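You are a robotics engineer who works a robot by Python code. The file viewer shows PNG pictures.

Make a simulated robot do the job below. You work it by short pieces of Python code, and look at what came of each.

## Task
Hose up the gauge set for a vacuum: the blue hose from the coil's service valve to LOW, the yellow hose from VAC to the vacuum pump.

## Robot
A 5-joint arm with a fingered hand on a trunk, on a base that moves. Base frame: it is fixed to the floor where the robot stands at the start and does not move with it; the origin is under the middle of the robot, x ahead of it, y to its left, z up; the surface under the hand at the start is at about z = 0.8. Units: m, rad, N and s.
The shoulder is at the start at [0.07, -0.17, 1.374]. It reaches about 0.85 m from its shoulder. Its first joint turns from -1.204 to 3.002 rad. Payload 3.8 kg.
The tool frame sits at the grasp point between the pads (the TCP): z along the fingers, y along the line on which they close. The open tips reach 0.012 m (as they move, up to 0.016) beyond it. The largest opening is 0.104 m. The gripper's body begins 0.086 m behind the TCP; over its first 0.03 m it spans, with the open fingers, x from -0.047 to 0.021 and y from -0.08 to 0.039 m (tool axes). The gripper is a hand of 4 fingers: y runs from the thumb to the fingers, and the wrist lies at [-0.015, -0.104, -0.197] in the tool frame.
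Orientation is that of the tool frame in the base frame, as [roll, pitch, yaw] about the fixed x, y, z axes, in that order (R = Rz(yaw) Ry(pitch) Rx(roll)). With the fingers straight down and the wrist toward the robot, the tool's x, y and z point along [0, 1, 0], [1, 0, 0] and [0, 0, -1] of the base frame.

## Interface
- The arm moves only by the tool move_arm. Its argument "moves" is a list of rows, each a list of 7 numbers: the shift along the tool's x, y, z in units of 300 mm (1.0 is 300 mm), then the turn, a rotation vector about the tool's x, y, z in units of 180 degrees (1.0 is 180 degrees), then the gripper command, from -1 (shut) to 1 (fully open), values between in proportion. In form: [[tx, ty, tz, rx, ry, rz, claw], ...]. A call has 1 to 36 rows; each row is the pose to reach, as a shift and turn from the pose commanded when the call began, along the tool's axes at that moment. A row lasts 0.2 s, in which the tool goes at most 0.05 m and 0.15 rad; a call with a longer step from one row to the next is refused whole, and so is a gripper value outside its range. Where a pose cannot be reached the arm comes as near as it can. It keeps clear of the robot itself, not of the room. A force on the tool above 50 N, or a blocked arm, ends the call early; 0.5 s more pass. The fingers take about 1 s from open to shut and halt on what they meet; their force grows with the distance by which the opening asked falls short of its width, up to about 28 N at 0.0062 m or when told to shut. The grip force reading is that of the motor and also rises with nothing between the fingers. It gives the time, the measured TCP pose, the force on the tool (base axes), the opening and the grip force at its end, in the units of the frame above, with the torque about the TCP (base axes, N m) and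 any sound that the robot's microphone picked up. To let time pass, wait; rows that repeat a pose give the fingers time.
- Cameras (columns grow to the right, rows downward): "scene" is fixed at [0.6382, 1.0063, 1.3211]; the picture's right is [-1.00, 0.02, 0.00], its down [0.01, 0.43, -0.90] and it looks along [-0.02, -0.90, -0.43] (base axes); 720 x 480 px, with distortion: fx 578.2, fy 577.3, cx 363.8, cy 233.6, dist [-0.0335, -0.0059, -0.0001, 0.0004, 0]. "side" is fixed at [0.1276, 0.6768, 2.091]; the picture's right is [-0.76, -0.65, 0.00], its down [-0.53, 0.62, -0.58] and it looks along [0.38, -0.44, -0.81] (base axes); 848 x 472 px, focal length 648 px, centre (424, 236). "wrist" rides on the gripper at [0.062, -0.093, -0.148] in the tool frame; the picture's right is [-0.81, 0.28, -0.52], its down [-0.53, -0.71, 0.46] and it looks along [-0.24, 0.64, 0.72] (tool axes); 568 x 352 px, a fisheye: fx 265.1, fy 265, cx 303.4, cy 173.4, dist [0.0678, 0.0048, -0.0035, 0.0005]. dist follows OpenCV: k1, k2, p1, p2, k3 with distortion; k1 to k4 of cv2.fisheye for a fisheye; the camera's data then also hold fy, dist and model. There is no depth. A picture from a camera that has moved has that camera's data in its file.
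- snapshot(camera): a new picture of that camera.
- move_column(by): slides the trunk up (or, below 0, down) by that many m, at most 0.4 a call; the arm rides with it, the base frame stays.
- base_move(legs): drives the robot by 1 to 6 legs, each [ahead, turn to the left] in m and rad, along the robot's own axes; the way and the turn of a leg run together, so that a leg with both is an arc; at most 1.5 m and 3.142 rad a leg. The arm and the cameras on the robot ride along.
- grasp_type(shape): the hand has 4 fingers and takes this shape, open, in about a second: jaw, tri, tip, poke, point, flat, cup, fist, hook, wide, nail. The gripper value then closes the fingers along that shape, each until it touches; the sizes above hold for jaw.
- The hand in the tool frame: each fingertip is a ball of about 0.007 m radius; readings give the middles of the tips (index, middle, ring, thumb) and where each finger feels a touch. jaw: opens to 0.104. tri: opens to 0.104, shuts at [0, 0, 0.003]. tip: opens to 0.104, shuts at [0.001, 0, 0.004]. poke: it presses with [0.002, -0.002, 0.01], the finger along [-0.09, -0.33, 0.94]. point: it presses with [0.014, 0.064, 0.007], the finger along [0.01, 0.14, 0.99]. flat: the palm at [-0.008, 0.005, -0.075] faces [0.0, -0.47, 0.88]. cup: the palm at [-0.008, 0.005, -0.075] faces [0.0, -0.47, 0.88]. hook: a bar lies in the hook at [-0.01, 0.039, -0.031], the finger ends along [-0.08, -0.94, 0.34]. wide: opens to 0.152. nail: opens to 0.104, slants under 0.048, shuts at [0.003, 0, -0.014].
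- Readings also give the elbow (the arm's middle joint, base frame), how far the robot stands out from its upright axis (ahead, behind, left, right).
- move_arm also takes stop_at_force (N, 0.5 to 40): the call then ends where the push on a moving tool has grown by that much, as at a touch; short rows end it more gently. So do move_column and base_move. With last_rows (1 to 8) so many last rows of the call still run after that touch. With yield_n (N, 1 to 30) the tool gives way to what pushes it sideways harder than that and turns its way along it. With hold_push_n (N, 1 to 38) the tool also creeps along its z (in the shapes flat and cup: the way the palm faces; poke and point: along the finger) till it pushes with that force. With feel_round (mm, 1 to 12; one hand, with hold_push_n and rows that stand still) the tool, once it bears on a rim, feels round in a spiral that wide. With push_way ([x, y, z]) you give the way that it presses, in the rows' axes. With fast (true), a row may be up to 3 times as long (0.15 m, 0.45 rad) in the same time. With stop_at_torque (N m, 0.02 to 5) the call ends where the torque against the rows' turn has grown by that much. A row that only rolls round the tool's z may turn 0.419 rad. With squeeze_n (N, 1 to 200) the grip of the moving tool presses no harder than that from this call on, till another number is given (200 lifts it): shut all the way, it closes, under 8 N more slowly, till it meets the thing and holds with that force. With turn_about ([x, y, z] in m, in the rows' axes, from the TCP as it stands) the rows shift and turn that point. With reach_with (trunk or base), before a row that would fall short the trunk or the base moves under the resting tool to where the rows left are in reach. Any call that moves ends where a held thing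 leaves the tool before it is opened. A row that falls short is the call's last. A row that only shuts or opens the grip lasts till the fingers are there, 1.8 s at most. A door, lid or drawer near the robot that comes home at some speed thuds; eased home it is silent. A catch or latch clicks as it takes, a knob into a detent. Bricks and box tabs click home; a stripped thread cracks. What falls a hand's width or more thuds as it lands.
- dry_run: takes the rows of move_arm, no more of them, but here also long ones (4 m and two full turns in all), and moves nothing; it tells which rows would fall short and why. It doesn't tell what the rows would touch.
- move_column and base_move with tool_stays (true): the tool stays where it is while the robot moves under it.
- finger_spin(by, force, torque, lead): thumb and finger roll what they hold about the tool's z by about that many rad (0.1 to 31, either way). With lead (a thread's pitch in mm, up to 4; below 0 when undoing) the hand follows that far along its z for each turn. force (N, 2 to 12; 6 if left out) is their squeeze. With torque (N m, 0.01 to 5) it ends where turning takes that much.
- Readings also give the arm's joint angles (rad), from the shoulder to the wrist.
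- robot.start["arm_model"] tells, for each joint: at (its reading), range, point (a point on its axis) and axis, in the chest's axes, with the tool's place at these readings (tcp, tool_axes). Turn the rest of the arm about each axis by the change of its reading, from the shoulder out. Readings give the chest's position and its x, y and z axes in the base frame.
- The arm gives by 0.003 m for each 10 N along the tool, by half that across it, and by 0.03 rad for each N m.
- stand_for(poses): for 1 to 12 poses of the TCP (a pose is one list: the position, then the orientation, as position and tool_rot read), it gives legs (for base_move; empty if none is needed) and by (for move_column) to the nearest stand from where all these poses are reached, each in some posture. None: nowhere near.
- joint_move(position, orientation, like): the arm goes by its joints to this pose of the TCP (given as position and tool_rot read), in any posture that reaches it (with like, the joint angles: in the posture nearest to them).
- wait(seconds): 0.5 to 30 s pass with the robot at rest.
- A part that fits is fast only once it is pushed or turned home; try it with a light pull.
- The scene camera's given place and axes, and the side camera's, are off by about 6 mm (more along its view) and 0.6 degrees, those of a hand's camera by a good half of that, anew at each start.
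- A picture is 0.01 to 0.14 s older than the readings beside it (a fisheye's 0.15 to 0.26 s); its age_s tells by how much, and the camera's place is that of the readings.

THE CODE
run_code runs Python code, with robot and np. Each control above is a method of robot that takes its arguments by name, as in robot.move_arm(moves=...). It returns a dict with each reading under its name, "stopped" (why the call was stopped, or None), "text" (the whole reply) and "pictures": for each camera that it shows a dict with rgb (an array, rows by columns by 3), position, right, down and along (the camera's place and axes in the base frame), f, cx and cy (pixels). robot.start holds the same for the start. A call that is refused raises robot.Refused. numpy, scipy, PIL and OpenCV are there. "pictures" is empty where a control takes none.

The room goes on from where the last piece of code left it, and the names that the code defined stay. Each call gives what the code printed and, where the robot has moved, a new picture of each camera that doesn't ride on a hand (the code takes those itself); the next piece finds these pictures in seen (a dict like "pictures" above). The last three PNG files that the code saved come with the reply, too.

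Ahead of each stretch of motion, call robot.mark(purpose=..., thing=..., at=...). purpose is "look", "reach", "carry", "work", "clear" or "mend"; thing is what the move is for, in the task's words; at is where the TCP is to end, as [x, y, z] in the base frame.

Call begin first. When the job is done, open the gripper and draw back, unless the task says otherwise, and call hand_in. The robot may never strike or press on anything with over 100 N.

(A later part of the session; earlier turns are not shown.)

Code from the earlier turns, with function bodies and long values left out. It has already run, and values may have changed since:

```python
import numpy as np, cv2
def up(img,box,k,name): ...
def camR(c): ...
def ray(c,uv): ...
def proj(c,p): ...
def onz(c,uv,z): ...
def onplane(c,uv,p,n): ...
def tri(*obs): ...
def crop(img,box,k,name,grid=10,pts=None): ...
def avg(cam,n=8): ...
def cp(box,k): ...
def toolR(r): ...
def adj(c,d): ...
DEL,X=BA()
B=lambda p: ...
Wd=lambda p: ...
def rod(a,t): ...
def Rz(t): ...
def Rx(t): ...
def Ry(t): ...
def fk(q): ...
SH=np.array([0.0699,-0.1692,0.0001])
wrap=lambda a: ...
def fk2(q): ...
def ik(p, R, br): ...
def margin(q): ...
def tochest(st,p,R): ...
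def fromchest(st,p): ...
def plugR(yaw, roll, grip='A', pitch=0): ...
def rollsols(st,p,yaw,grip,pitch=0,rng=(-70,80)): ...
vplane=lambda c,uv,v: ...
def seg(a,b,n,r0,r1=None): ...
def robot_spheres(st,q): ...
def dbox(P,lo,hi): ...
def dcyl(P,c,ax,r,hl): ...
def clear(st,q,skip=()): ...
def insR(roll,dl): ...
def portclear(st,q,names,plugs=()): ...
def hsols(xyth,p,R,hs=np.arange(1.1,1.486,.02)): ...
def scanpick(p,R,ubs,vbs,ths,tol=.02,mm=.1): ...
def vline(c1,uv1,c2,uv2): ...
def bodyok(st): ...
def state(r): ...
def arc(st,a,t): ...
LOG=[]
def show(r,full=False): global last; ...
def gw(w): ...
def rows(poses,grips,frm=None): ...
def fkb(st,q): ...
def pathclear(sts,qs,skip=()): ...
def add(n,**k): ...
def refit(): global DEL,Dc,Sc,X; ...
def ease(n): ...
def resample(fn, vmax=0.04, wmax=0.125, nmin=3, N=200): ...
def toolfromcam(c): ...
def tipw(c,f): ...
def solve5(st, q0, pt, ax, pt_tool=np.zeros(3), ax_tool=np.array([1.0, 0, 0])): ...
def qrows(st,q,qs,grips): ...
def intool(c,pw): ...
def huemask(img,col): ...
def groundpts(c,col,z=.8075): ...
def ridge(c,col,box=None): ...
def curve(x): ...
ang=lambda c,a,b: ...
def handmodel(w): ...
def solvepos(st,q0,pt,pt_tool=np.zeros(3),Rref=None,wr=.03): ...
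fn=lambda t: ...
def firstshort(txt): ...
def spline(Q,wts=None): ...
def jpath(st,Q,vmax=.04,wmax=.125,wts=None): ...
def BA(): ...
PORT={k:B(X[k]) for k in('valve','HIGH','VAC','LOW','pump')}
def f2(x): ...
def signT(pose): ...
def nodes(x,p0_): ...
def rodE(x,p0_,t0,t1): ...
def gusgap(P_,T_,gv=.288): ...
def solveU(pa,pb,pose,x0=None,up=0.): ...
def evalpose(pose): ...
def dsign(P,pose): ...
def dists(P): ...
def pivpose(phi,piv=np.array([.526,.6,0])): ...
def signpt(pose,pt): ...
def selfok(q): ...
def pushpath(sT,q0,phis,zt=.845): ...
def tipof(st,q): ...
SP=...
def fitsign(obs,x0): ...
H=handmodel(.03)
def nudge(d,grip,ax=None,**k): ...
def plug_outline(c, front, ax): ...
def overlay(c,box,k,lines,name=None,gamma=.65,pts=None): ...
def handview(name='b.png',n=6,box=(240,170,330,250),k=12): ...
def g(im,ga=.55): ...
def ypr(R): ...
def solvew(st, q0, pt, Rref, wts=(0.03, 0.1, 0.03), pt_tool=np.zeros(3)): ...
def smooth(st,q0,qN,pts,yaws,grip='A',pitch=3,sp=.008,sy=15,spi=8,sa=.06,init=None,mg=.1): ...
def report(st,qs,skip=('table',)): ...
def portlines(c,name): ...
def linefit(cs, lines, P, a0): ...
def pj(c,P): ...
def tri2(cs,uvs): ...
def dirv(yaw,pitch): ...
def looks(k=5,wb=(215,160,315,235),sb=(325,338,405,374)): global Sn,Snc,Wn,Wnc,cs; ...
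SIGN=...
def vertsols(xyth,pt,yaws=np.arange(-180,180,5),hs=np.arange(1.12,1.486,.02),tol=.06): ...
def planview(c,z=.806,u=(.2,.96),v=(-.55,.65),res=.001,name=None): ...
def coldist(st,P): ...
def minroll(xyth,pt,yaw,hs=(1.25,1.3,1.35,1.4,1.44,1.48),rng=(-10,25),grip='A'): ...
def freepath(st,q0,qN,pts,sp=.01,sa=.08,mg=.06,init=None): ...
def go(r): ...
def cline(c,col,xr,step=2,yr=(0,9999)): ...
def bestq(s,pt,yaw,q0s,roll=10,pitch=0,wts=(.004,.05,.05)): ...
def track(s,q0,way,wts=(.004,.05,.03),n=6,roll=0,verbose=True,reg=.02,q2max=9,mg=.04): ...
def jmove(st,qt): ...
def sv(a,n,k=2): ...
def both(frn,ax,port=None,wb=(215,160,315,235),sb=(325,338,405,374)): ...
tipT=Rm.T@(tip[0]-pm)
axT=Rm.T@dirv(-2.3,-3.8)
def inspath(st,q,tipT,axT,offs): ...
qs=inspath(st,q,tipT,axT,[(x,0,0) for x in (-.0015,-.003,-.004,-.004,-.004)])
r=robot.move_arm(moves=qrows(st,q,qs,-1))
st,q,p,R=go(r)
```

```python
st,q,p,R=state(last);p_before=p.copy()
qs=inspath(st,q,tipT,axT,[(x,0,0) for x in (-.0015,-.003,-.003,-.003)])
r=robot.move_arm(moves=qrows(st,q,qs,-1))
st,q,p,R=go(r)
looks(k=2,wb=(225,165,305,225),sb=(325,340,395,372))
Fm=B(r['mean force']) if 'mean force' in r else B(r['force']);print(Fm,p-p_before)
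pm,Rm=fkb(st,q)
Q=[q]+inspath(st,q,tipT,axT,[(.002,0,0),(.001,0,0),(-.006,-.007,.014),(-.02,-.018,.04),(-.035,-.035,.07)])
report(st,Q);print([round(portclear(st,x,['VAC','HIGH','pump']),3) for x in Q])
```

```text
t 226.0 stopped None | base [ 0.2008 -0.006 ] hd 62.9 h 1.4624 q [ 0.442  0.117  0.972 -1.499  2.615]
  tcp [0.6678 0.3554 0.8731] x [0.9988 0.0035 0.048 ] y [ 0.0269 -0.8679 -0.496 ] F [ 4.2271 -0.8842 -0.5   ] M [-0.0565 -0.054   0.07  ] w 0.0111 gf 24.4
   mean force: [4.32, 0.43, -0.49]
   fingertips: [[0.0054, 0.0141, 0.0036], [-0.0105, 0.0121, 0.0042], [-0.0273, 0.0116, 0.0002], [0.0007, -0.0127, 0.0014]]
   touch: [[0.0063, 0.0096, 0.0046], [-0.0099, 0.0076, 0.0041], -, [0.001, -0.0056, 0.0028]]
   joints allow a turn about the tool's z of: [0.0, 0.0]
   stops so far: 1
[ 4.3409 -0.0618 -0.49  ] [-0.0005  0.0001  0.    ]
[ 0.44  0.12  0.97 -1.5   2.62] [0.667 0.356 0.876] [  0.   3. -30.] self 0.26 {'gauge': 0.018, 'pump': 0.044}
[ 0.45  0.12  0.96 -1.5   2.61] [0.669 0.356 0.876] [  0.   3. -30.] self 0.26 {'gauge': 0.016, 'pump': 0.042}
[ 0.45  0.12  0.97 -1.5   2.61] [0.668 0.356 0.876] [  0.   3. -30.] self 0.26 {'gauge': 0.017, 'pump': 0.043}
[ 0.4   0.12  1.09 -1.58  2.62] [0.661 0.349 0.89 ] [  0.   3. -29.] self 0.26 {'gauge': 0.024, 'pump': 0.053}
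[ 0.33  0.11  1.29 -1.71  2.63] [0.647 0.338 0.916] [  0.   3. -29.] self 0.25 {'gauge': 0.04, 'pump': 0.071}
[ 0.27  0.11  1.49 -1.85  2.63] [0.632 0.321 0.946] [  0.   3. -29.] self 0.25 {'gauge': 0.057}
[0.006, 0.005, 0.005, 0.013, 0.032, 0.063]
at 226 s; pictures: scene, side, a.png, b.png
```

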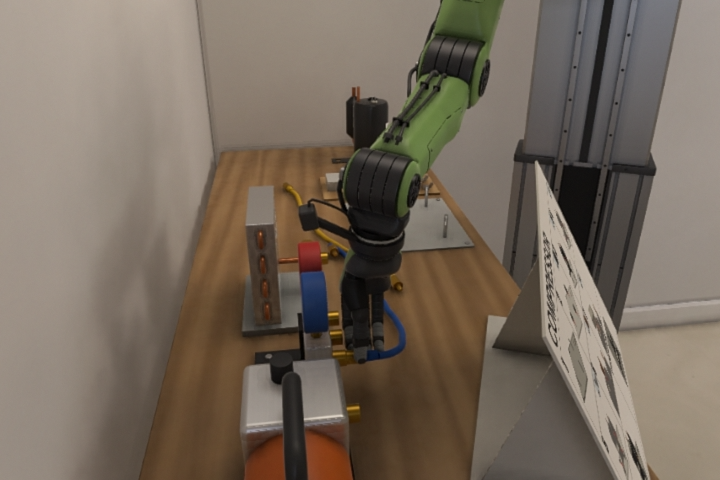

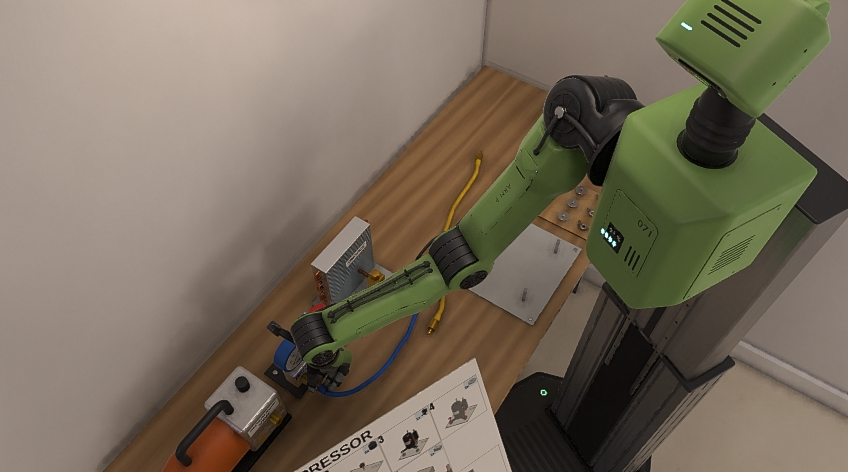

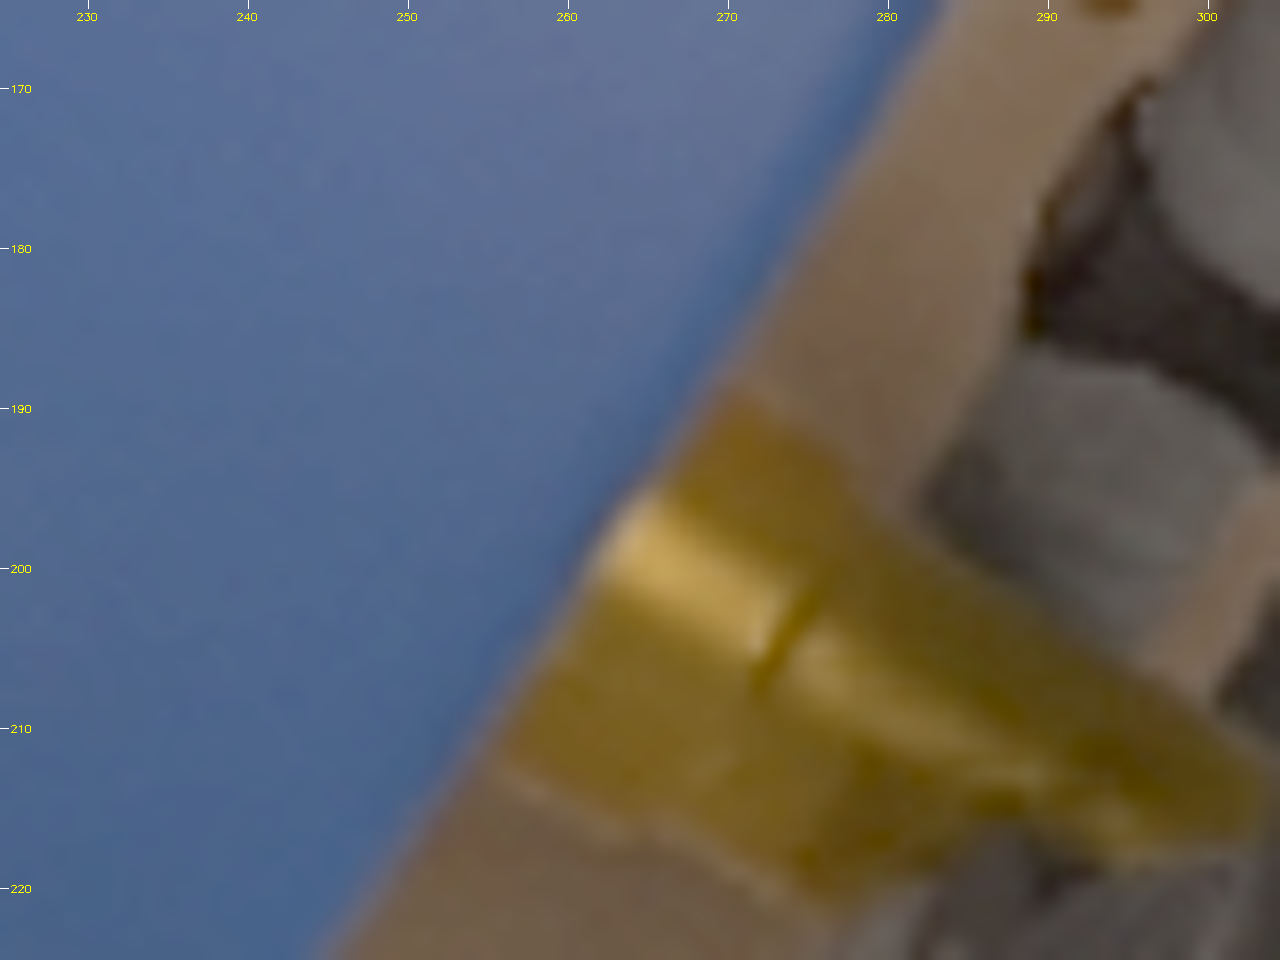

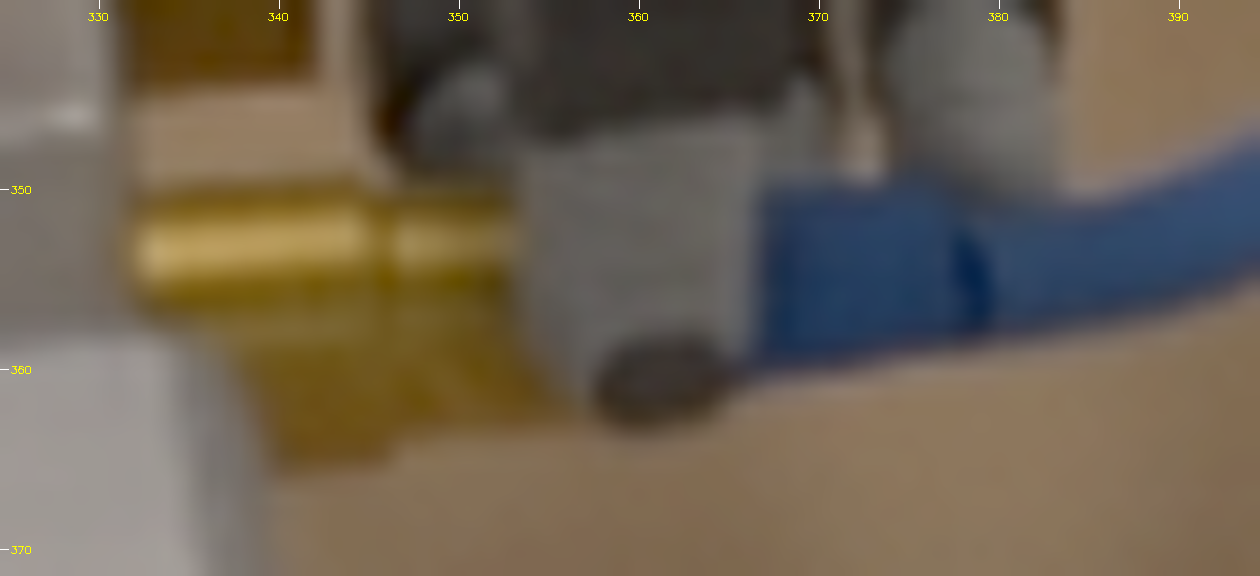

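```python
robot.mark(purpose='clear',thing='blue hose at LOW',at=[float(x) for x in Wd(fkb(st,Q[-1])[0])])
qs=[Q[1],Q[1],Q[3],Q[4],Q[5]]
r=robot.move_arm(moves=qrows(st,q,qs,[gw(.026),gw(.032),gw(.034),gw(.04),gw(.05)]))
st,q,p,R=go(r)
Sn=avg('scene',4);Dn=avg('side',4);Wn=avg('wrist',4)
crop(g(Sn['rgb'],.65),(240,160,480,400),5,'a.png');crop(g(Dn['rgb'],.7),(260,140,540,440),4,'b.png');sv(g(Wn['rgb'],.7),'c.png')
```

```text
t 227.9 stopped None | base [ 0.1987 -0.0073] hd 62.9 h 1.4616 q [ 0.265  0.11   1.484 -1.847  2.637]
  tcp [0.6299 0.3205 0.9436] x [0.9989 0.0016 0.047 ] y [ 0.0244 -0.8719 -0.489 ] F [ 0.3609 -1.2489 -0.6   ] M [0.0221 0.0176 0.    ] w 0.0475 gf 0.1
   fingertips: [[0.0059, 0.0327, 0.0039], [-0.0107, 0.0318, 0.0053], [-0.0276, 0.0322, 0.0004], [-0.0005, -0.0322, 0.0036]]
   joints allow a turn about the tool's z of: [0.0, 0.0]
   stops so far: 1
at 228 s; pictures: scene, side, a.png, b.png, c.png
```

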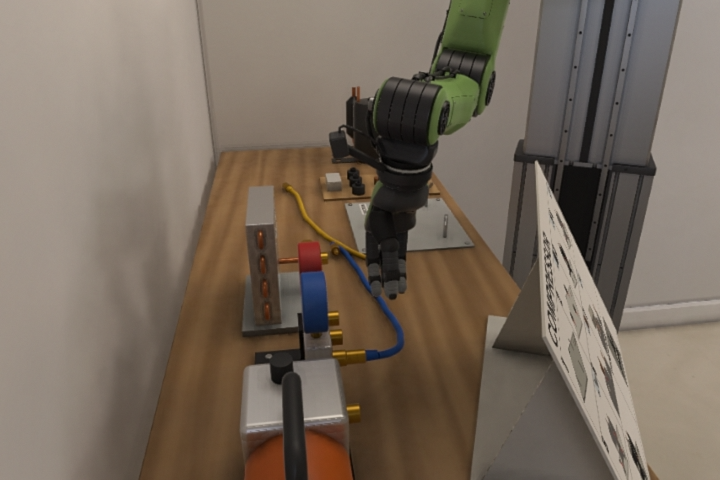

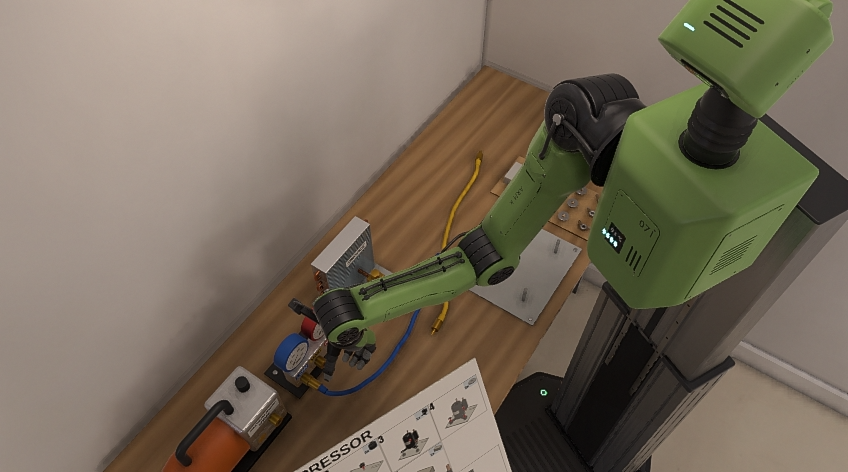

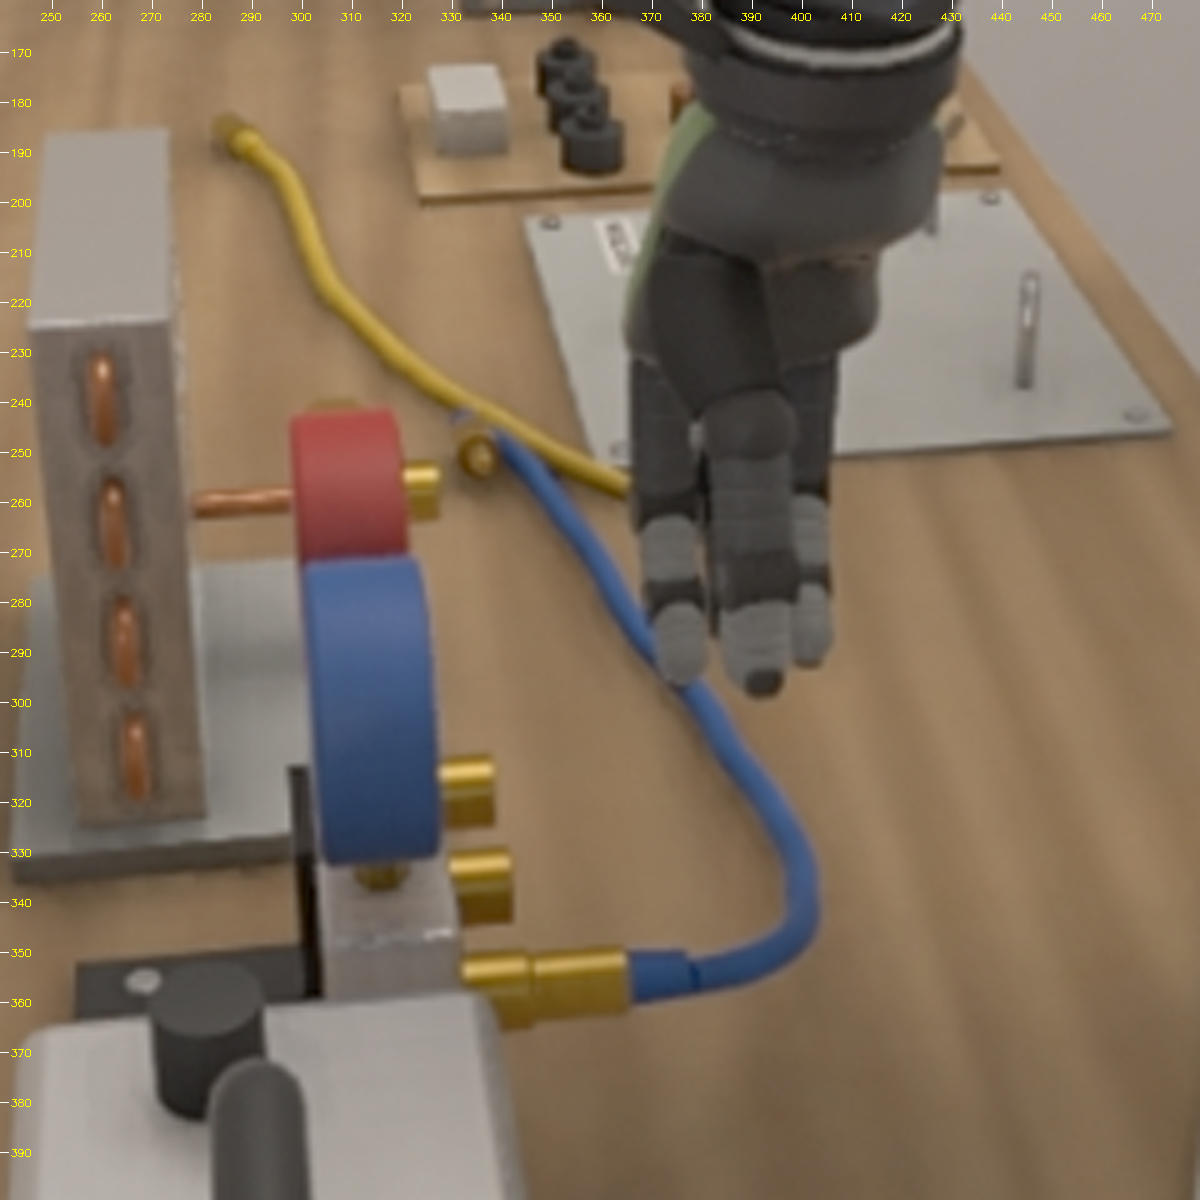

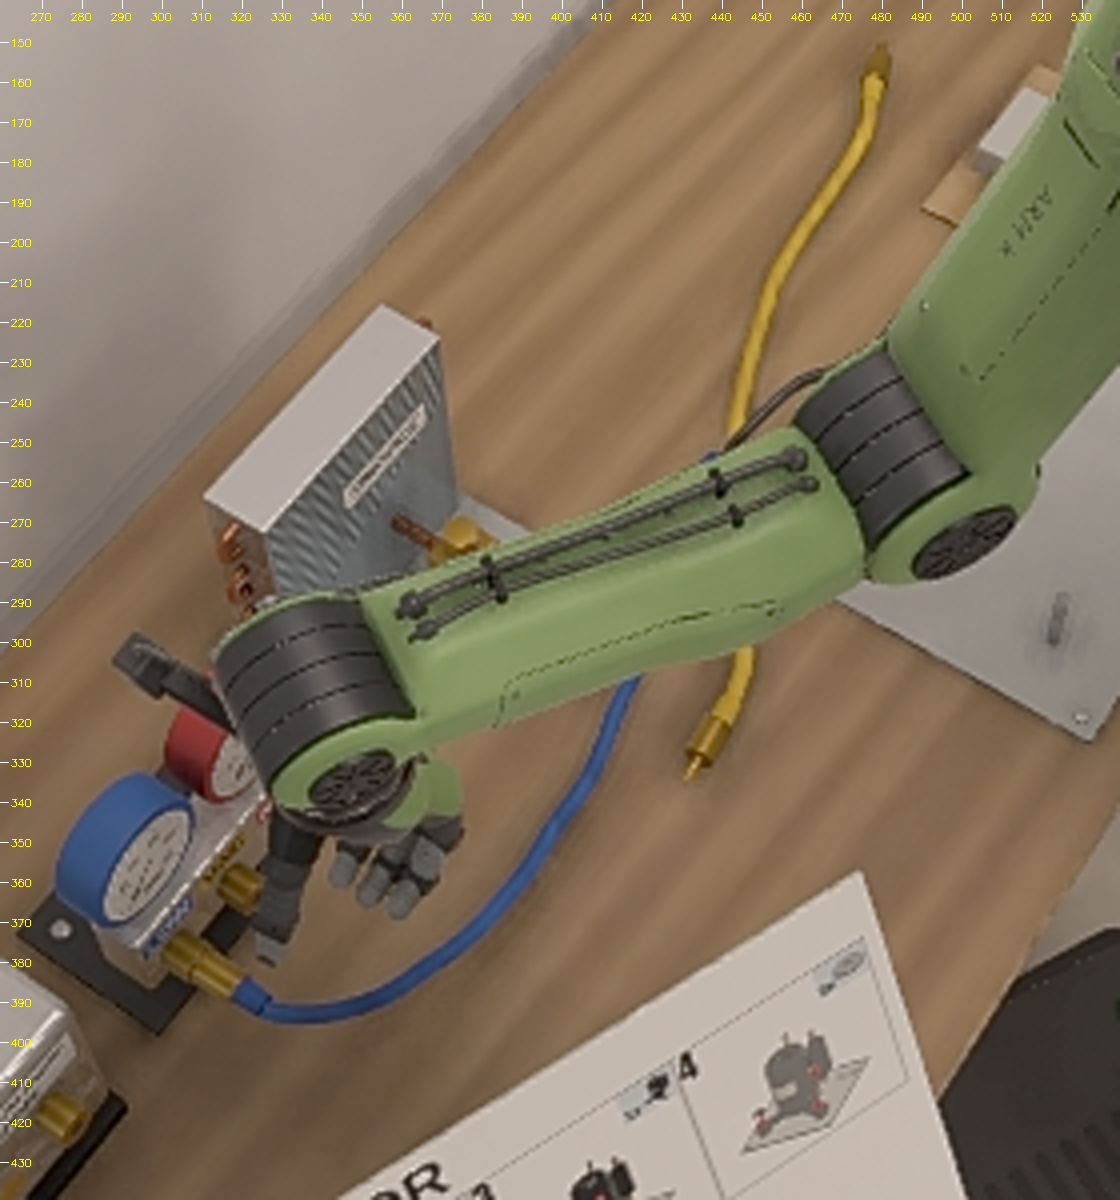

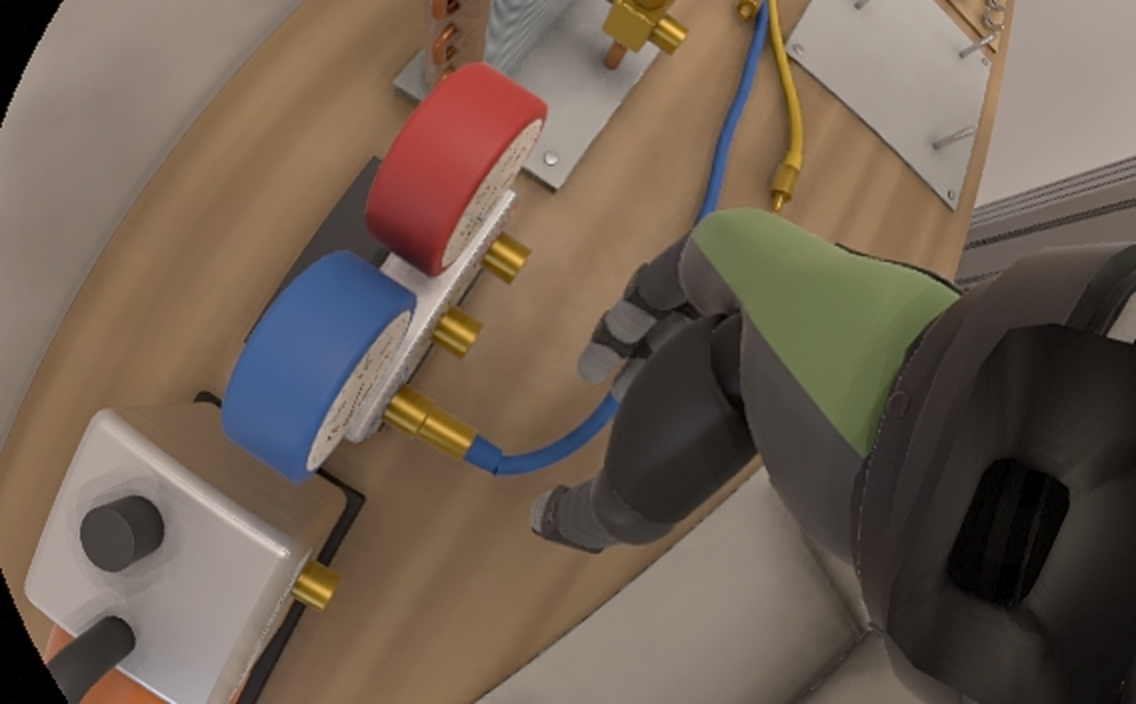

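```python
Snc=adj(Sn,DEL['S']);Dnc=adj(Dn,DEL['D']);Wnc=adj(Wn,DEL['W'])
for nm,c,uvs in [('blueS',Snc,[(333,243),(342,250),(350,260),(360,275),(370,290),(380,302),(390,316)]),('btipS',Snc,[(335.5,251)]),('yelS',Snc,[(284,184),(289,188),(297,197),(306,218),(320,232),(340,245),(364,257)]),
                 ('yelD',Dnc,[(480.5,150),(478,160),(475,172),(453,210),(444,245),(445,303),(440,319),(434,330),(431.5,334)]),('blueD',Dnc,[(438,253),(417,310),(405,338),(390,360)]),
                 ('W',Wnc,[(373,4),(382,3),(372,45),(358,95),(395,84),(391,97),(389,105),(398,60),(388,15)])]:
    print(nm,[B(onz(c,uv,.809)).round(3)[:2].tolist() for uv in uvs])
```

```text
blueS [[0.66, -0.081], [0.646, -0.049], [0.636, -0.007], [0.626, 0.05], [0.616, 0.103], [0.606, 0.142], [0.597, 0.184]]
btipS [[0.659, -0.047]]
yelS [[0.748, -0.419], [0.736, -0.39], [0.72, -0.33], [0.706, -0.208], [0.682, -0.134], [0.648, -0.07], [0.609, -0.015]]
yelD [[0.752, -0.425], [0.739, -0.39], [0.724, -0.35], [0.704, -0.212], [0.665, -0.11], [0.576, 0.023], [0.563, 0.064], [0.559, 0.094], [0.558, 0.105]]
blueD [[0.664, -0.082], [0.618, 0.073], [0.601, 0.145], [0.598, 0.206]]
W [[0.658, -0.051], [0.646, -0.068], [0.623, 0.028], [0.602, 0.12], [0.56, 0.061], [0.556, 0.086], [0.553, 0.1], [0.574, 0.017], [0.626, -0.052]]
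at 228 s; pictures: none, as the robot has not moved
```

```python
print(SH,SP,SIGN)
import time
def standok(s):
    return bodyok(s)>.02 and coldist(s,(.265,.269))>.03
def bestlevel(xyth,pt,yaws,hs,pitch=2,grip='A'):
    best=None
    for y in yaws:
        Rr=plugR(np.radians(y),0,grip,np.radians(pitch))
        for h in hs:
            for br in (0,1):
                o=ik(*tochest((*xyth,h),pt,Rr),br)
                if o is None: continue
                if margin(o[0])>.04 and selfok(o[0])>.03 and (best is None or abs(o[1])<best[0]): best=(abs(o[1]),y,h,br,o[0])
    return best
t0=time.time()
print(bestlevel((.17,.29,.2),np.array([.55,-.1,.812]),[-98],np.arange(1.15,1.487,.03)),time.time()-t0)
```

```text
[ 0.0699 -0.1692  0.0001] {'top1': [0.5803, 0.2067, 1.062], 'top2': [np.float64(0.5857304521314991), np.float64(0.624125819722627), np.float64(1.0619999999999998)], 'foot1': [0.612, 0.2887, 0.8038], 'foot2': [0.613, 0.542, 0.8038], 'base1': [0.6214, 0.2058, 0.8038], 'base2': [0.623, 0.6235, 0.8038], 'bot1': [np.float64(0.43007706178513927), np.float64(0.20925023450770275), np.float64(0.8039999999999999)]} (np.float64(-0.0950673274056499), np.float64(0.008916205938559029), np.float64(-0.3820828588676817))
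(np.float64(0.46240104269844123), -98, np.float64(1.4200000000000002), 0, array([ 0.3266,  0.5484,  0.6641, -1.7759,  2.9417])) 0.0071599483489990234
at 228 s; pictures: none, as the robot has not moved
```

```python
def valvesol(xyth,port='valve',hs=np.arange(1.2,1.487,.04),rng=(-30,35)):
    best=None
    for h in hs:
        for br,r0,qq in rollsols((*xyth,h),PORT[port]-[.018,0,0],0,'A',rng=rng):
            if selfok(qq)>.04 and margin(qq)>.05 and (best is None or abs(r0-.2)<abs(best[0]-.2)): best=(r0,h,br,qq)
    return best
res={}
t0=time.time()
hs=np.arange(1.16,1.487,.025)
for nm,pt,yws in[('L1',np.array([.665,-.105,.812]),[-65,-72,-79]),('L2',np.array([.55,-.1,.816]),[-91,-98,-105])]:
    out=[]
    for th in np.radians(np.arange(-100,101,10)):
        for u in np.arange(-.1,.4,.04):
            for v in np.arange(-.6,.7,.04):
                s=(u,v,th)
                sh=np.array([u,v])+Rz(th)[:2,:2]@SH[:2]
                if np.linalg.norm(sh-pt[:2])>.55 or not standok((*s,1.4)): continue
                b=bestlevel(s,pt,yws[1:2],hs)
                if b and b[0]<.05: out.append((s,b))
    res[nm]=out;print(nm,len(out),time.time()-t0)
for nm in res:
    print(nm)
    for s,b in res[nm][::max(1,len(res[nm])//40)]:
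        vs=valvesol(s)
        print(np.round(s[:2],2),round(np.degrees(s[2])),'h %.2f br%d'%(b[2],b[3]),b[4].round(2),'| valve',None if vs is None else (round(np.degrees(vs[0])),round(vs[1],2),vs[2],vs[3].round(2)))
```

```text
[0.18 0.4 ] 10 h 1.26 br0 [ 0.73  0.68  0.51 -1.86  2.39] | valve (11, np.float64(1.36), 0, array([ 0.13,  0.45,  1.62, -1.81,  1.67]))
[0.18 0.44] 10 h 1.21 br0 [ 0.83  0.76  0.47 -1.89  2.3 ] | valve (11, np.float64(1.44), 0, array([ 0.14,  0.45,  1.29, -1.49,  1.67]))
[0.22 0.12] 10 h 1.41 br0 [ 0.44  0.17  0.82 -1.89  2.9 ] | valve None
[0.22 0.16] 10 h 1.41 br0 [ 0.44  0.24  0.79 -1.86  2.84] | valve None
[0.22 0.2 ] 10 h 1.43 br0 [ 0.55  0.29  0.47 -1.64  2.78] | valve (31, np.float64(1.36), 0, array([ 0.08,  0.1 ,  1.83, -1.93,  1.74]))
[0.22 0.28] 10 h 1.41 br0 [ 0.57  0.43  0.44 -1.63  2.65] | valve (23, np.float64(1.36), 0, array([ 0.06,  0.25,  1.83, -1.93,  1.73]))
[0.26 0.12] 10 h 1.43 br0 [ 0.32  0.16  0.93 -1.87  2.92] | valve None
[0.26 0.16] 10 h 1.46 br0 [ 0.38  0.22  0.7  -1.71  2.86] | valve None
[0.26 0.2 ] 10 h 1.46 br0 [ 0.39  0.29  0.64 -1.66  2.81] | valve (32, np.float64(1.36), 0, array([-0.03,  0.09,  1.96, -1.94,  1.75]))
[0.3  0.12] 10 h 1.43 br0 [ 0.17  0.17  1.14 -1.94  2.93] | valve None
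[0.3  0.16] 10 h 1.48 br0 [ 0.27  0.21  0.78 -1.67  2.88] | valve None
[0.34 0.12] 10 h 1.46 br0 [ 0.07  0.15  1.17 -1.87  2.95] | valve None
[0.1 0.2] 20 h 1.31 br0 [ 0.82  0.49  0.33 -1.81  2.7 ] | valve (22, np.float64(1.36), 0, array([ 0.34,  0.26,  1.44, -1.85,  1.82]))
[ 0.22 -0.16] 20 h 1.41 br0 [ 0.76 -0.14  0.23 -1.64 -2.95] | valve None
L2
[0.3  0.36] -20 h 1.41 br0 [ 0.42  0.25  0.84 -1.87  2.78] | valve None
[0.3 0.4] -20 h 1.38 br0 [ 0.48  0.31  0.8  -1.89  2.71] | valve (33, np.float64(1.36), 0, array([ 0.2 ,  0.06,  1.68, -1.85,  1.21]))
[0.3  0.44] -20 h 1.36 br0 [ 0.56  0.38  0.72 -1.88  2.65] | valve (29, np.float64(1.32), 0, array([ 0.25,  0.14,  1.75, -1.95,  1.19]))
[0.3  0.48] -20 h 1.33 br0 [ 0.67  0.43  0.57 -1.84  2.58] | valve (25, np.float64(1.32), 0, array([ 0.28,  0.2 ,  1.7 , -1.9 ,  1.17]))
[0.14 0.28] -10 h 1.36 br0 [ 0.76  0.18  0.44 -1.84  2.96] | valve None
[0.14 0.32] -10 h 1.33 br0 [ 0.81  0.25  0.43 -1.87  2.89] | valve None
[0.14 0.36] -10 h 1.31 br0 [ 0.92  0.31  0.27 -1.82  2.83] | valve (34, np.float64(1.28), 0, array([ 0.58,  0.07,  1.36, -1.94,  1.36]))
[0.14 0.4 ] -10 h 1.26 br0 [ 0.93  0.38  0.4  -1.96  2.75] | valve (31, np.float64(1.28), 0, array([ 0.6 ,  0.13,  1.32, -1.9 ,  1.32]))
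[0.18 0.28] -10 h 1.41 br0 [ 0.67  0.19  0.42 -1.73  2.95] | valve None
[0.18 0.32] -10 h 1.38 br0 [ 0.68  0.26  0.46 -1.79  2.88] | valve None
[0.18 0.36] -10 h 1.36 br0 [ 0.74  0.32  0.41 -1.8   2.82] | valve (33, np.float64(1.32), 0, array([ 0.43,  0.08,  1.48, -1.89,  1.36]))
[0.18 0.4 ] -10 h 1.31 br0 [ 0.74  0.4   0.57 -1.95  2.74] | valve (29, np.float64(1.32), 0, array([ 0.45,  0.15,  1.44, -1.86,  1.33]))
[0.18 0.44] -10 h 1.28 br0 [ 0.92  0.46  0.29 -1.83  2.68] | valve (26, np.float64(1.28), 0, array([ 0.5 ,  0.22,  1.49, -1.94,  1.3 ]))
[0.22 0.28] -10 h 1.43 br0 [ 0.5   0.21  0.62 -1.77  2.94] | valve None
[0.22 0.32] -10 h 1.43 br0 [ 0.66  0.26  0.28 -1.59  2.88] | valve None
[0.22 0.36] -10 h 1.41 br0 [ 0.7   0.33  0.29 -1.63  2.81] | valve (31, np.float64(1.32), 0, array([ 0.32,  0.1 ,  1.66, -1.95,  1.37]))
[0.22 0.44] -10 h 1.33 br0 [ 0.74  0.48  0.41 -1.79  2.67] | valve (24, np.float64(1.32), 0, array([ 0.34,  0.24,  1.59, -1.88,  1.32]))
[0.22 0.48] -10 h 1.28 br0 [ 0.82  0.55  0.41 -1.86  2.59] | valve (20, np.float64(1.28), 0, array([ 0.39,  0.31,  1.63, -1.95,  1.29]))
[0.26 0.28] -10 h 1.48 br0 [ 0.51  0.21  0.38 -1.53  2.94] | valve None
[0.26 0.44] -10 h 1.38 br0 [ 0.73  0.48  0.21 -1.58  2.67] | valve (22, np.float64(1.32), 0, array([ 0.22,  0.27,  1.75, -1.92,  1.34]))
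[0.26 0.52] -10 h 1.28 br0 [ 0.83  0.63  0.31 -1.77  2.51] | valve (13, np.float64(1.28), 0, array([ 0.28,  0.42,  1.74, -1.93,  1.3 ]))
[0.34 0.6 ] -10 h 1.23 br0 [ 0.82  0.83  0.29 -1.76  2.31] | valve (10, np.float64(1.48), 0, array([ 0.08,  0.46,  1.19, -1.18,  1.38]))
[0.06 0.  ] 0 h 1.33 br0 [ 0.83 -0.12  0.41 -1.88 -2.88] | valve None
[0.06 0.04] 0 h 1.33 br0 [ 0.79 -0.06  0.5  -1.94 -2.95] | valve None
[ 0.1  -0.04] 0 h 1.38 br0 [ 0.75 -0.19  0.36 -1.75 -2.82] | valve None
[0.1 0. ] 0 h 1.38 br0 [ 0.68 -0.13  0.52 -1.84 -2.89] | valve None
[0.1  0.04] 0 h 1.38 br0 [ 0.65 -0.06  0.59 -1.88 -2.95] | valve None
[0.1  0.36] 0 h 1.28 br0 [ 0.94  0.47  0.24 -1.85  2.8 ] | valve (26, np.float64(1.28), 0, array([ 0.59,  0.22,  1.34, -1.91,  1.45]))
[0.1 0.4] 0 h 1.23 br0 [ 1.    0.55  0.27 -1.93  2.73] | valve (23, np.float64(1.28), 0, array([ 0.59,  0.28,  1.3 , -1.87,  1.41]))
[0.14 0.  ] 0 h 1.43 br0 [ 0.59 -0.13  0.48 -1.71 -2.89] | valve None
[0.14 0.04] 0 h 1.41 br0 [ 0.49 -0.06  0.78 -1.91 -2.95] | valve None
[0.18 0.04] 0 h 1.43 br0 [ 0.36 -0.07  0.9  -1.9  -2.95] | valve None
[0.22 0.04] 0 h 1.46 br0 [ 0.25 -0.07  0.97 -1.86 -2.96] | valve None
[0.26 0.04] 0 h 1.46 br0 [ 0.11 -0.07  1.16 -1.91 -2.96] | valve None
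[0.3  0.04] 0 h 1.46 br0 [-0.02 -0.08  1.3  -1.93 -2.96] | valve None
[ 0.06 -0.2 ] 50 h 1.16 br1 [-1.09  2.48  1.61  0.95  0.52] | valve (27, np.float64(1.28), 0, array([ 0.78,  0.19,  0.99, -1.9 ,  2.3 ]))
[ 0.1 -0.2] 50 h 1.16 br1 [-1.04  2.49  1.78  0.82  0.54] | valve (28, np.float64(1.32), 0, array([ 0.64,  0.14,  1.12, -1.87,  2.35]))
[ 0.14 -0.2 ] 50 h 1.16 br1 [-1.02  2.51  1.93  0.69  0.57] | valve (30, np.float64(1.32), 0, array([ 0.52,  0.1 ,  1.32, -1.94,  2.39]))
[ 0.22 -0.16] 50 h 1.18 br1 [-1.08  2.46  2.21  0.35  0.51] | valve (33, np.float64(1.36), 0, array([ 0.22,  0.04,  1.65, -1.92,  2.43]))
[ 0.26 -0.16] 50 h 1.16 br1 [-1.03  2.52  2.37  0.23  0.57] | valve None
[ 0.06 -0.28] 60 h 1.16 br1 [-1.09  2.4   1.55  0.96  0.61] | valve (24, np.float64(1.24), 0, array([ 0.95,  0.27,  0.78, -1.91,  2.38]))
[ 0.1  -0.28] 60 h 1.16 br1 [-1.04  2.41  1.71  0.83  0.64] | valve (23, np.float64(1.28), 0, array([ 0.81,  0.22,  0.92, -1.92,  2.44]))
[ 0.14 -0.28] 60 h 1.16 br1 [-1.02  2.44  1.86  0.7   0.67] | valve (25, np.float64(1.32), 0, array([ 0.68,  0.17,  1.03, -1.89,  2.5 ]))
[ 0.18 -0.24] 60 h 1.18 br1 [-1.05  2.36  2.03  0.51  0.61] | valve (24, np.float64(1.36), 0, array([ 0.48,  0.15,  1.24, -1.92,  2.54]))
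[ 0.22 -0.24] 60 h 1.18 br1 [-1.07  2.44  2.15  0.37  0.64] | valve (27, np.float64(1.36), 0, array([ 0.37,  0.1 ,  1.42, -1.94,  2.58]))
[ 0.06 -0.36] 70 h 1.16 br1 [-1.1   2.31  1.44  1.01  0.69] | valve None
[ 0.1  -0.36] 70 h 1.16 br1 [-1.04  2.33  1.6   0.88  0.73] | valve (21, np.float64(1.24), 0, array([ 1.03,  0.32,  0.58, -1.86,  2.49]))
[ 0.14 -0.36] 70 h 1.16 br1 [-1.01  2.36  1.75  0.75  0.77] | valve (20, np.float64(1.28), 0, array([ 0.91,  0.26,  0.7 , -1.88,  2.56]))
[ 0.18 -0.32] 70 h 1.18 br1 [-1.03  2.29  1.94  0.55  0.71] | valve (17, np.float64(1.36), 0, array([ 0.7 ,  0.22,  0.83, -1.84,  2.62]))
[ 0.22 -0.32] 70 h 1.16 br1 [-0.95  2.32  2.09  0.45  0.78] | valve (19, np.float64(1.36), 0, array([ 0.6 ,  0.17,  1.04, -1.92,  2.68]))
[ 0.22 -0.28] 70 h 1.21 br1 [-1.11  2.24  2.09  0.35  0.64] | valve (16, np.float64(1.4), 0, array([ 0.51,  0.19,  1.03, -1.88,  2.67]))
[ 0.1  -0.44] 80 h 1.16 br1 [-1.07  2.24  1.44  0.96  0.8 ] | valve None
[ 0.14 -0.44] 80 h 1.16 br1 [-1.02  2.26  1.59  0.83  0.84] | valve None
[ 0.18 -0.4 ] 80 h 1.18 br1 [-1.02  2.19  1.8   0.63  0.8 ] | valve (15, np.float64(1.32), 0, array([ 1.  ,  0.34,  0.35, -1.71,  2.65]))
[ 0.22 -0.4 ] 80 h 1.18 br1 [-1.03  2.27  1.92  0.5   0.85] | valve (13, np.float64(1.32), 0, array([ 0.89,  0.28,  0.58, -1.87,  2.72]))
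[ 0.22 -0.36] 80 h 1.21 br1 [-1.07  2.15  1.97  0.43  0.74] | valve None
[ 0.06 -0.48] 90 h 1.16 br1 [-1.08  2.03  1.18  1.15  0.79] | valve None
[ 0.1  -0.48] 90 h 1.18 br1 [-1.1   2.06  1.32  0.99  0.79] | valve None
[ 0.14 -0.48] 90 h 1.18 br1 [-1.04  2.06  1.48  0.86  0.84] | valve None
[ 0.18 -0.48] 90 h 1.18 br1 [-1.01  2.09  1.62  0.73  0.87] | valve None
[ 0.22 -0.48] 90 h 1.18 br1 [-1.01  2.16  1.74  0.62  0.92] | valve None
[ 0.1  -0.56] 100 h 1.16 br1 [-1.09  1.97  1.09  1.16  0.87] | valve None
[ 0.18 -0.56] 100 h 1.18 br1 [-1.05  2.01  1.38  0.88  0.93] | valve None
at 228 s; pictures: none, as the robot has not moved
```

```python
for r in LOG:
    if r['t']>140 and r['t']<200:
        s_,q_,p_,R_=state(r)
        sh=[l for l in r['text'].split('\n') if l.startswith('shape')]
        ft=[l for l in r['text'].split('\n') if l.startswith('fingertips')]
        print(r['t'],p_.round(3),ypr(R_).round(0),sh[0][:12] if sh else '',r['gripper_width'],r['gripper_force'],ft[0][12:] if ft else '')
print(H.shape);print(H.round(3).tolist())
```

```text
140.8 [ 0.391 -0.313  1.009] [128. -11. -14.] shape: tri 0.0 15.3 [[0.0111, 0.0056, 0.0047], [-0.0091, 0.0048, 0.0041], [-0.025, -0.0048, -0.0651], [0.0013, -0.0161, 0.006]]
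150.6 [ 0.808 -0.313  1.119] [90.  4.  8.] shape: tri 0.0 14.6 [[0.0111, 0.0056, 0.0047], [-0.0091, 0.0048, 0.0041], [-0.025, -0.0048, -0.0651], [0.0, -0.0151, 0.0048]]
155.8 [ 0.841 -0.312  1.118] [88.  4.  8.] shape: tri 0.0 15.1 [[0.0111, 0.0056, 0.0047], [-0.0089, 0.006, 0.004], [-0.025, -0.0048, -0.0651], [0.0, -0.0151, 0.0048]]
157.6 [ 0.84  -0.31   1.025] [88.  4.  8.] shape: tri 0.0 15.5 [[0.0111, 0.0056, 0.0047], [-0.0089, 0.006, 0.004], [-0.025, -0.0048, -0.0651], [0.0, -0.0151, 0.0048]]
158.6 [ 0.841 -0.371  1.016] [82.  4.  8.] shape: tri 0.0 14.8 [[0.0111, 0.0056, 0.0047], [-0.0089, 0.006, 0.004], [-0.025, -0.0048, -0.0651], [0.0, -0.0151, 0.0048]]
164.3 [ 0.841 -0.37   0.826] [82.  4.  8.] shape: tri 0.0 15.0 [[0.0111, 0.0056, 0.0047], [-0.009, 0.0049, 0.0043], [-0.025, -0.0048, -0.0651], [0.0, -0.0162, 0.0056]]
165.4 [ 0.836 -0.45   0.823] [75.  4. 11.] shape: tri 0.0 15.1 [[0.0108, 0.0038, 0.0053], [-0.0092, 0.0062, 0.0037], [-0.025, -0.0048, -0.0651], [0.0, -0.0162, 0.0056]]
166.9 [ 0.835 -0.45   0.823] [75.  4. 11.] shape: tri 0.0259 0.0 [[0.0085, 0.0201, 0.0045], [-0.0087, 0.0203, 0.0042], [-0.0249, -0.0072, -0.0556], [-0.0002, -0.0195, 0.0032]]
170.5 [ 0.835 -0.449  1.089] [75.  4. 11.] shape: tri 0.0259 0.1 [[0.0092, 0.0186, 0.0043], [-0.0093, 0.019, 0.0035], [-0.0249, -0.0072, -0.0556], [-0.0002, -0.0195, 0.0032]]
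171.5 [ 0.818 -0.432  1.092] [76.  3. 16.] shape: tri 0.0259 0.1 [[0.0092, 0.0186, 0.0043], [-0.0093, 0.019, 0.0035], [-0.0249, -0.0072, -0.0556], [-0.0002, -0.0195, 0.0032]]
173.9 [ 0.456 -0.326  0.936] [69.  0. -9.] shape: tri 0.0259 0.0 [[0.0092, 0.0186, 0.0043], [-0.0093, 0.019, 0.0035], [-0.0249, -0.0072, -0.0556], [-0.0002, -0.0195, 0.0032]]
175.9 [0.656 0.04  0.936] [97.  0. -9.] shape: tri 0.0259 0.0 [[0.0077, 0.0188, 0.0037], [-0.0093, 0.019, 0.0035], [-0.0249, -0.0072, -0.0556], [-0.0002, -0.0195, 0.0032]]
178.5 [ 0.785 -0.224  0.851] [114.   1.  -8.] shape: tri 0.0259 0.1 [[0.0089, 0.0183, 0.0034], [-0.0093, 0.019, 0.0035], [-0.0249, -0.0072, -0.0556], [-0.0002, -0.0195, 0.0032]]
180.4 [ 0.785 -0.223  0.812] [115.   0.  -1.] shape: tri 0.0259 0.2 [[0.008, 0.0185, 0.0046], [-0.0093, 0.019, 0.0035], [-0.0249, -0.0072, -0.0556], [-0.0002, -0.0195, 0.0032]]
181.9 [ 0.788 -0.223  0.814] [115.   0.  -1.] shape: tri 0.0001 10.7 [[0.0104, 0.0029, 0.0043], [-0.0076, 0.0046, 0.0054], [-0.0249, -0.0072, -0.0556], [-0.0004, -0.019, 0.0045]]
183.7 [ 0.824 -0.173  0.878] [107.   0.  -8.] shape: tri 0.0005 14.9 [[0.009, 0.0047, 0.0048], [-0.0098, 0.0067, 0.0045], [-0.0248, -0.0053, -0.0648], [-0.0001, -0.0154, 0.0043]]
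189.7 [ 0.817 -0.238  0.818] [106.  -1.   2.] shape: tri 0.0003 14.9 [[0.009, 0.0048, 0.0041], [-0.0098, 0.0067, 0.0045], [-0.0248, -0.0053, -0.0648], [-0.0001, -0.0154, 0.0043]]
192.7 [ 0.801 -0.136  0.854] [86.  4. -6.] shape: tri 0.0245 0.0 [[0.0101, 0.0204, 0.0033], [-0.0092, 0.02, 0.0039], [-0.025, -0.0071, -0.0562], [-0.0006, -0.0209, 0.0028]]
193.6 [ 0.803 -0.138  0.855] [86.  4. -7.] shape: jaw 0.0954 0.1 [[0.006, 0.0588, 0.0031], [-0.011, 0.058, 0.0038], [-0.0272, 0.0519, 0.0021], [0.0001, -0.0579, 0.0017]]
199.1 [ 0.8   -0.139  0.856] [86.  4. -6.] shape: jaw 0.0959 0.1 [[0.006, 0.0588, 0.0031], [-0.0106, 0.0584, 0.0037], [-0.0282, 0.0591, 0.0006], [-0.0009, -0.0586, 0.0022]]
(57, 4)
[[-0.034, -0.045, -0.122, 0.014], [-0.034, -0.032, -0.113, 0.014], [-0.034, -0.019, -0.104, 0.014], [-0.034, -0.006, -0.096, 0.014], [-0.034, 0.007, -0.087, 0.014], [-0.034, 0.02, -0.078, 0.014], [-0.013, -0.045, -0.122, 0.014], [-0.013, -0.032, -0.113, 0.014], [-0.013, -0.019, -0.104, 0.014], [-0.013, -0.006, -0.096, 0.014], [-0.013, 0.007, -0.087, 0.014], [-0.013, 0.02, -0.078, 0.014], [0.009, -0.045, -0.122, 0.014], [0.009, -0.032, -0.113, 0.014], [0.009, -0.019, -0.104, 0.014], [0.009, -0.006, -0.096, 0.014], [0.009, 0.007, -0.087, 0.014], [0.009, 0.02, -0.078, 0.014], [0.011, 0.022, -0.072, 0.009], [0.011, 0.024, -0.059, 0.009], [0.01, 0.026, -0.046, 0.009], [0.01, 0.028, -0.033, 0.009], [0.01, 0.028, -0.033, 0.008], [0.01, 0.026, -0.021, 0.008], [0.009, 0.024, -0.009, 0.007], [0.009, 0.022, 0.003, 0.007], [-0.013, 0.025, -0.072, 0.009], [-0.012, 0.03, -0.061, 0.009], [-0.012, 0.036, -0.049, 0.009], [-0.011, 0.041, -0.038, 0.009], [-0.011, 0.041, -0.038, 0.008], [-0.01, 0.035, -0.024, 0.008], [-0.01, 0.028, -0.011, 0.007], [-0.009, 0.022, 0.003, 0.007], [-0.037, 0.022, -0.072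, 0.009], [-0.036, 0.024, -0.06, 0.009], [-0.034, 0.026, -0.049, 0.009], [-0.033, 0.028, -0.037, 0.009], [-0.033, 0.028, -0.037, 0.008], [-0.031, 0.019, -0.037, 0.008], [-0.03, 0.01, -0.036, 0.008], [-0.028, 0.001, -0.036, 0.008], [0.008, -0.035, -0.095, 0.016], [0.007, -0.034, -0.08, 0.015], [0.006, -0.033, -0.065, 0.013], [0.005, -0.032, -0.05, 0.012], [0.005, -0.032, -0.05, 0.01], [0.004, -0.03, -0.039, 0.009], [0.003, -0.028, -0.029, 0.009], [0.002, -0.026, -0.018, 0.008], [0.001, -0.024, -0.008, 0.008], [0.0, -0.022, 0.003, 0.007], [-0.015, -0.083, -0.169, 0.032], [-0.015, -0.069, -0.15, 0.032], [-0.015, -0.055, -0.132, 0.032], [0.066, -0.1, -0.156, 0.02], [0.04, -0.08, -0.15, 0.012]]
at 228 s; pictures: none, as the robot has not moved
```

```python
st,q,p,R=state(last)
for pt,yw in[((.592,-.006,.814),122),((.80,-.17,.86),108),((.80,-.235,.817),108)]:
  for h in[1.4616,1.42,1.485]:
    s=(*st[:3],h)
    for w in [(.03,.1,.03),(.1,.1,.01)]:
        qq=solvew(s,np.array([-.6,.55,1.7,-.9,1.1]),np.array(pt),plugR(np.radians(yw),0,'A',0),wts=w)
        p1,R1=fkb(s,qq);print(pt,h,qq.round(2),ypr(R1).round(1),round(selfok(qq),2),round(coldist(s,p1),2))
```

```text
(0.592, -0.006, 0.814) 1.4616 [-0.71  0.49  1.65 -0.54  0.88] [125.4   0.7  -8.9] 0.45 0.33
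(0.592, -0.006, 0.814) 1.4616 [-0.76  0.5   1.57 -0.21  0.64] [143.    0.3  -0.3] 0.46 0.33
(0.592, -0.006, 0.814) 1.42 [-0.8   0.58  1.83 -0.66  0.99] [124.7   0.6  -9.4] 0.54 0.33
(0.592, -0.006, 0.814) 1.42 [-0.86  0.62  1.74 -0.26  0.7 ] [147.5   0.3  -0.4] 0.58 0.33
(0.592, -0.006, 0.814) 1.485 [-0.66  0.44  1.54 -0.47  0.83] [125.8   0.8  -8.6] 0.41 0.33
(0.592, -0.006, 0.814) 1.485 [-0.7   0.45  1.46 -0.16  0.6 ] [141.4   0.3  -0.2] 0.41 0.33
(0.8, -0.17, 0.86) 1.4616 [-0.81  0.93  1.16 -0.09  1.56] [108.1   0.   -3.4] 0.89 0.53
(0.8, -0.17, 0.86) 1.4616 [-0.79  0.91  1.29 -0.49  1.88] [83.4 -0.4 -1.3] 0.87 0.53
(0.8, -0.17, 0.86) 1.42 [-1.03  1.13  1.33 -0.15  1.83] [107.2  -0.2  -7.9] 1.08 0.53
(0.8, -0.17, 0.86) 1.42 [-0.98  1.07  1.48 -0.61  2.16] [80.1 -0.4 -0.6] 1.02 0.53
(0.8, -0.17, 0.86) 1.485 [-0.7   0.85  1.04 -0.04  1.44] [108.2   0.   -1.8] 0.81 0.53
(0.8, -0.17, 0.86) 1.485 [-0.69  0.84  0.96  0.12  1.31] [116.6   0.1  -0.4] 0.8 0.53
(0.8, -0.235, 0.817) 1.4616 [-0.58  0.77  0.64  0.28  1.33] [108.    0.   -0.1] 0.74 0.55
(0.8, -0.235, 0.817) 1.4616 [-0.58  0.77  0.64  0.28  1.32] [108.4   0.   -0. ] 0.73 0.55
(0.8, -0.235, 0.817) 1.42 [-0.82  0.91  0.95  0.13  1.54] [108.5   0.1  -4.4] 0.87 0.55
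(0.8, -0.235, 0.817) 1.42 [-0.85  0.91  1.18 -0.42  2.03] [75.3 -0.5 -1.1] 0.86 0.55
(0.8, -0.235, 0.817) 1.485 [-0.36  0.69  0.31  0.43  1.21] [105.6  -0.3   2.7] 0.74 0.55
(0.8, -0.235, 0.817) 1.485 [-0.45  0.71  0.49  0.25  1.34] [100.   -0.1   0.3] 0.69 0.55
at 228 s; pictures: none, as the robot has not moved
```

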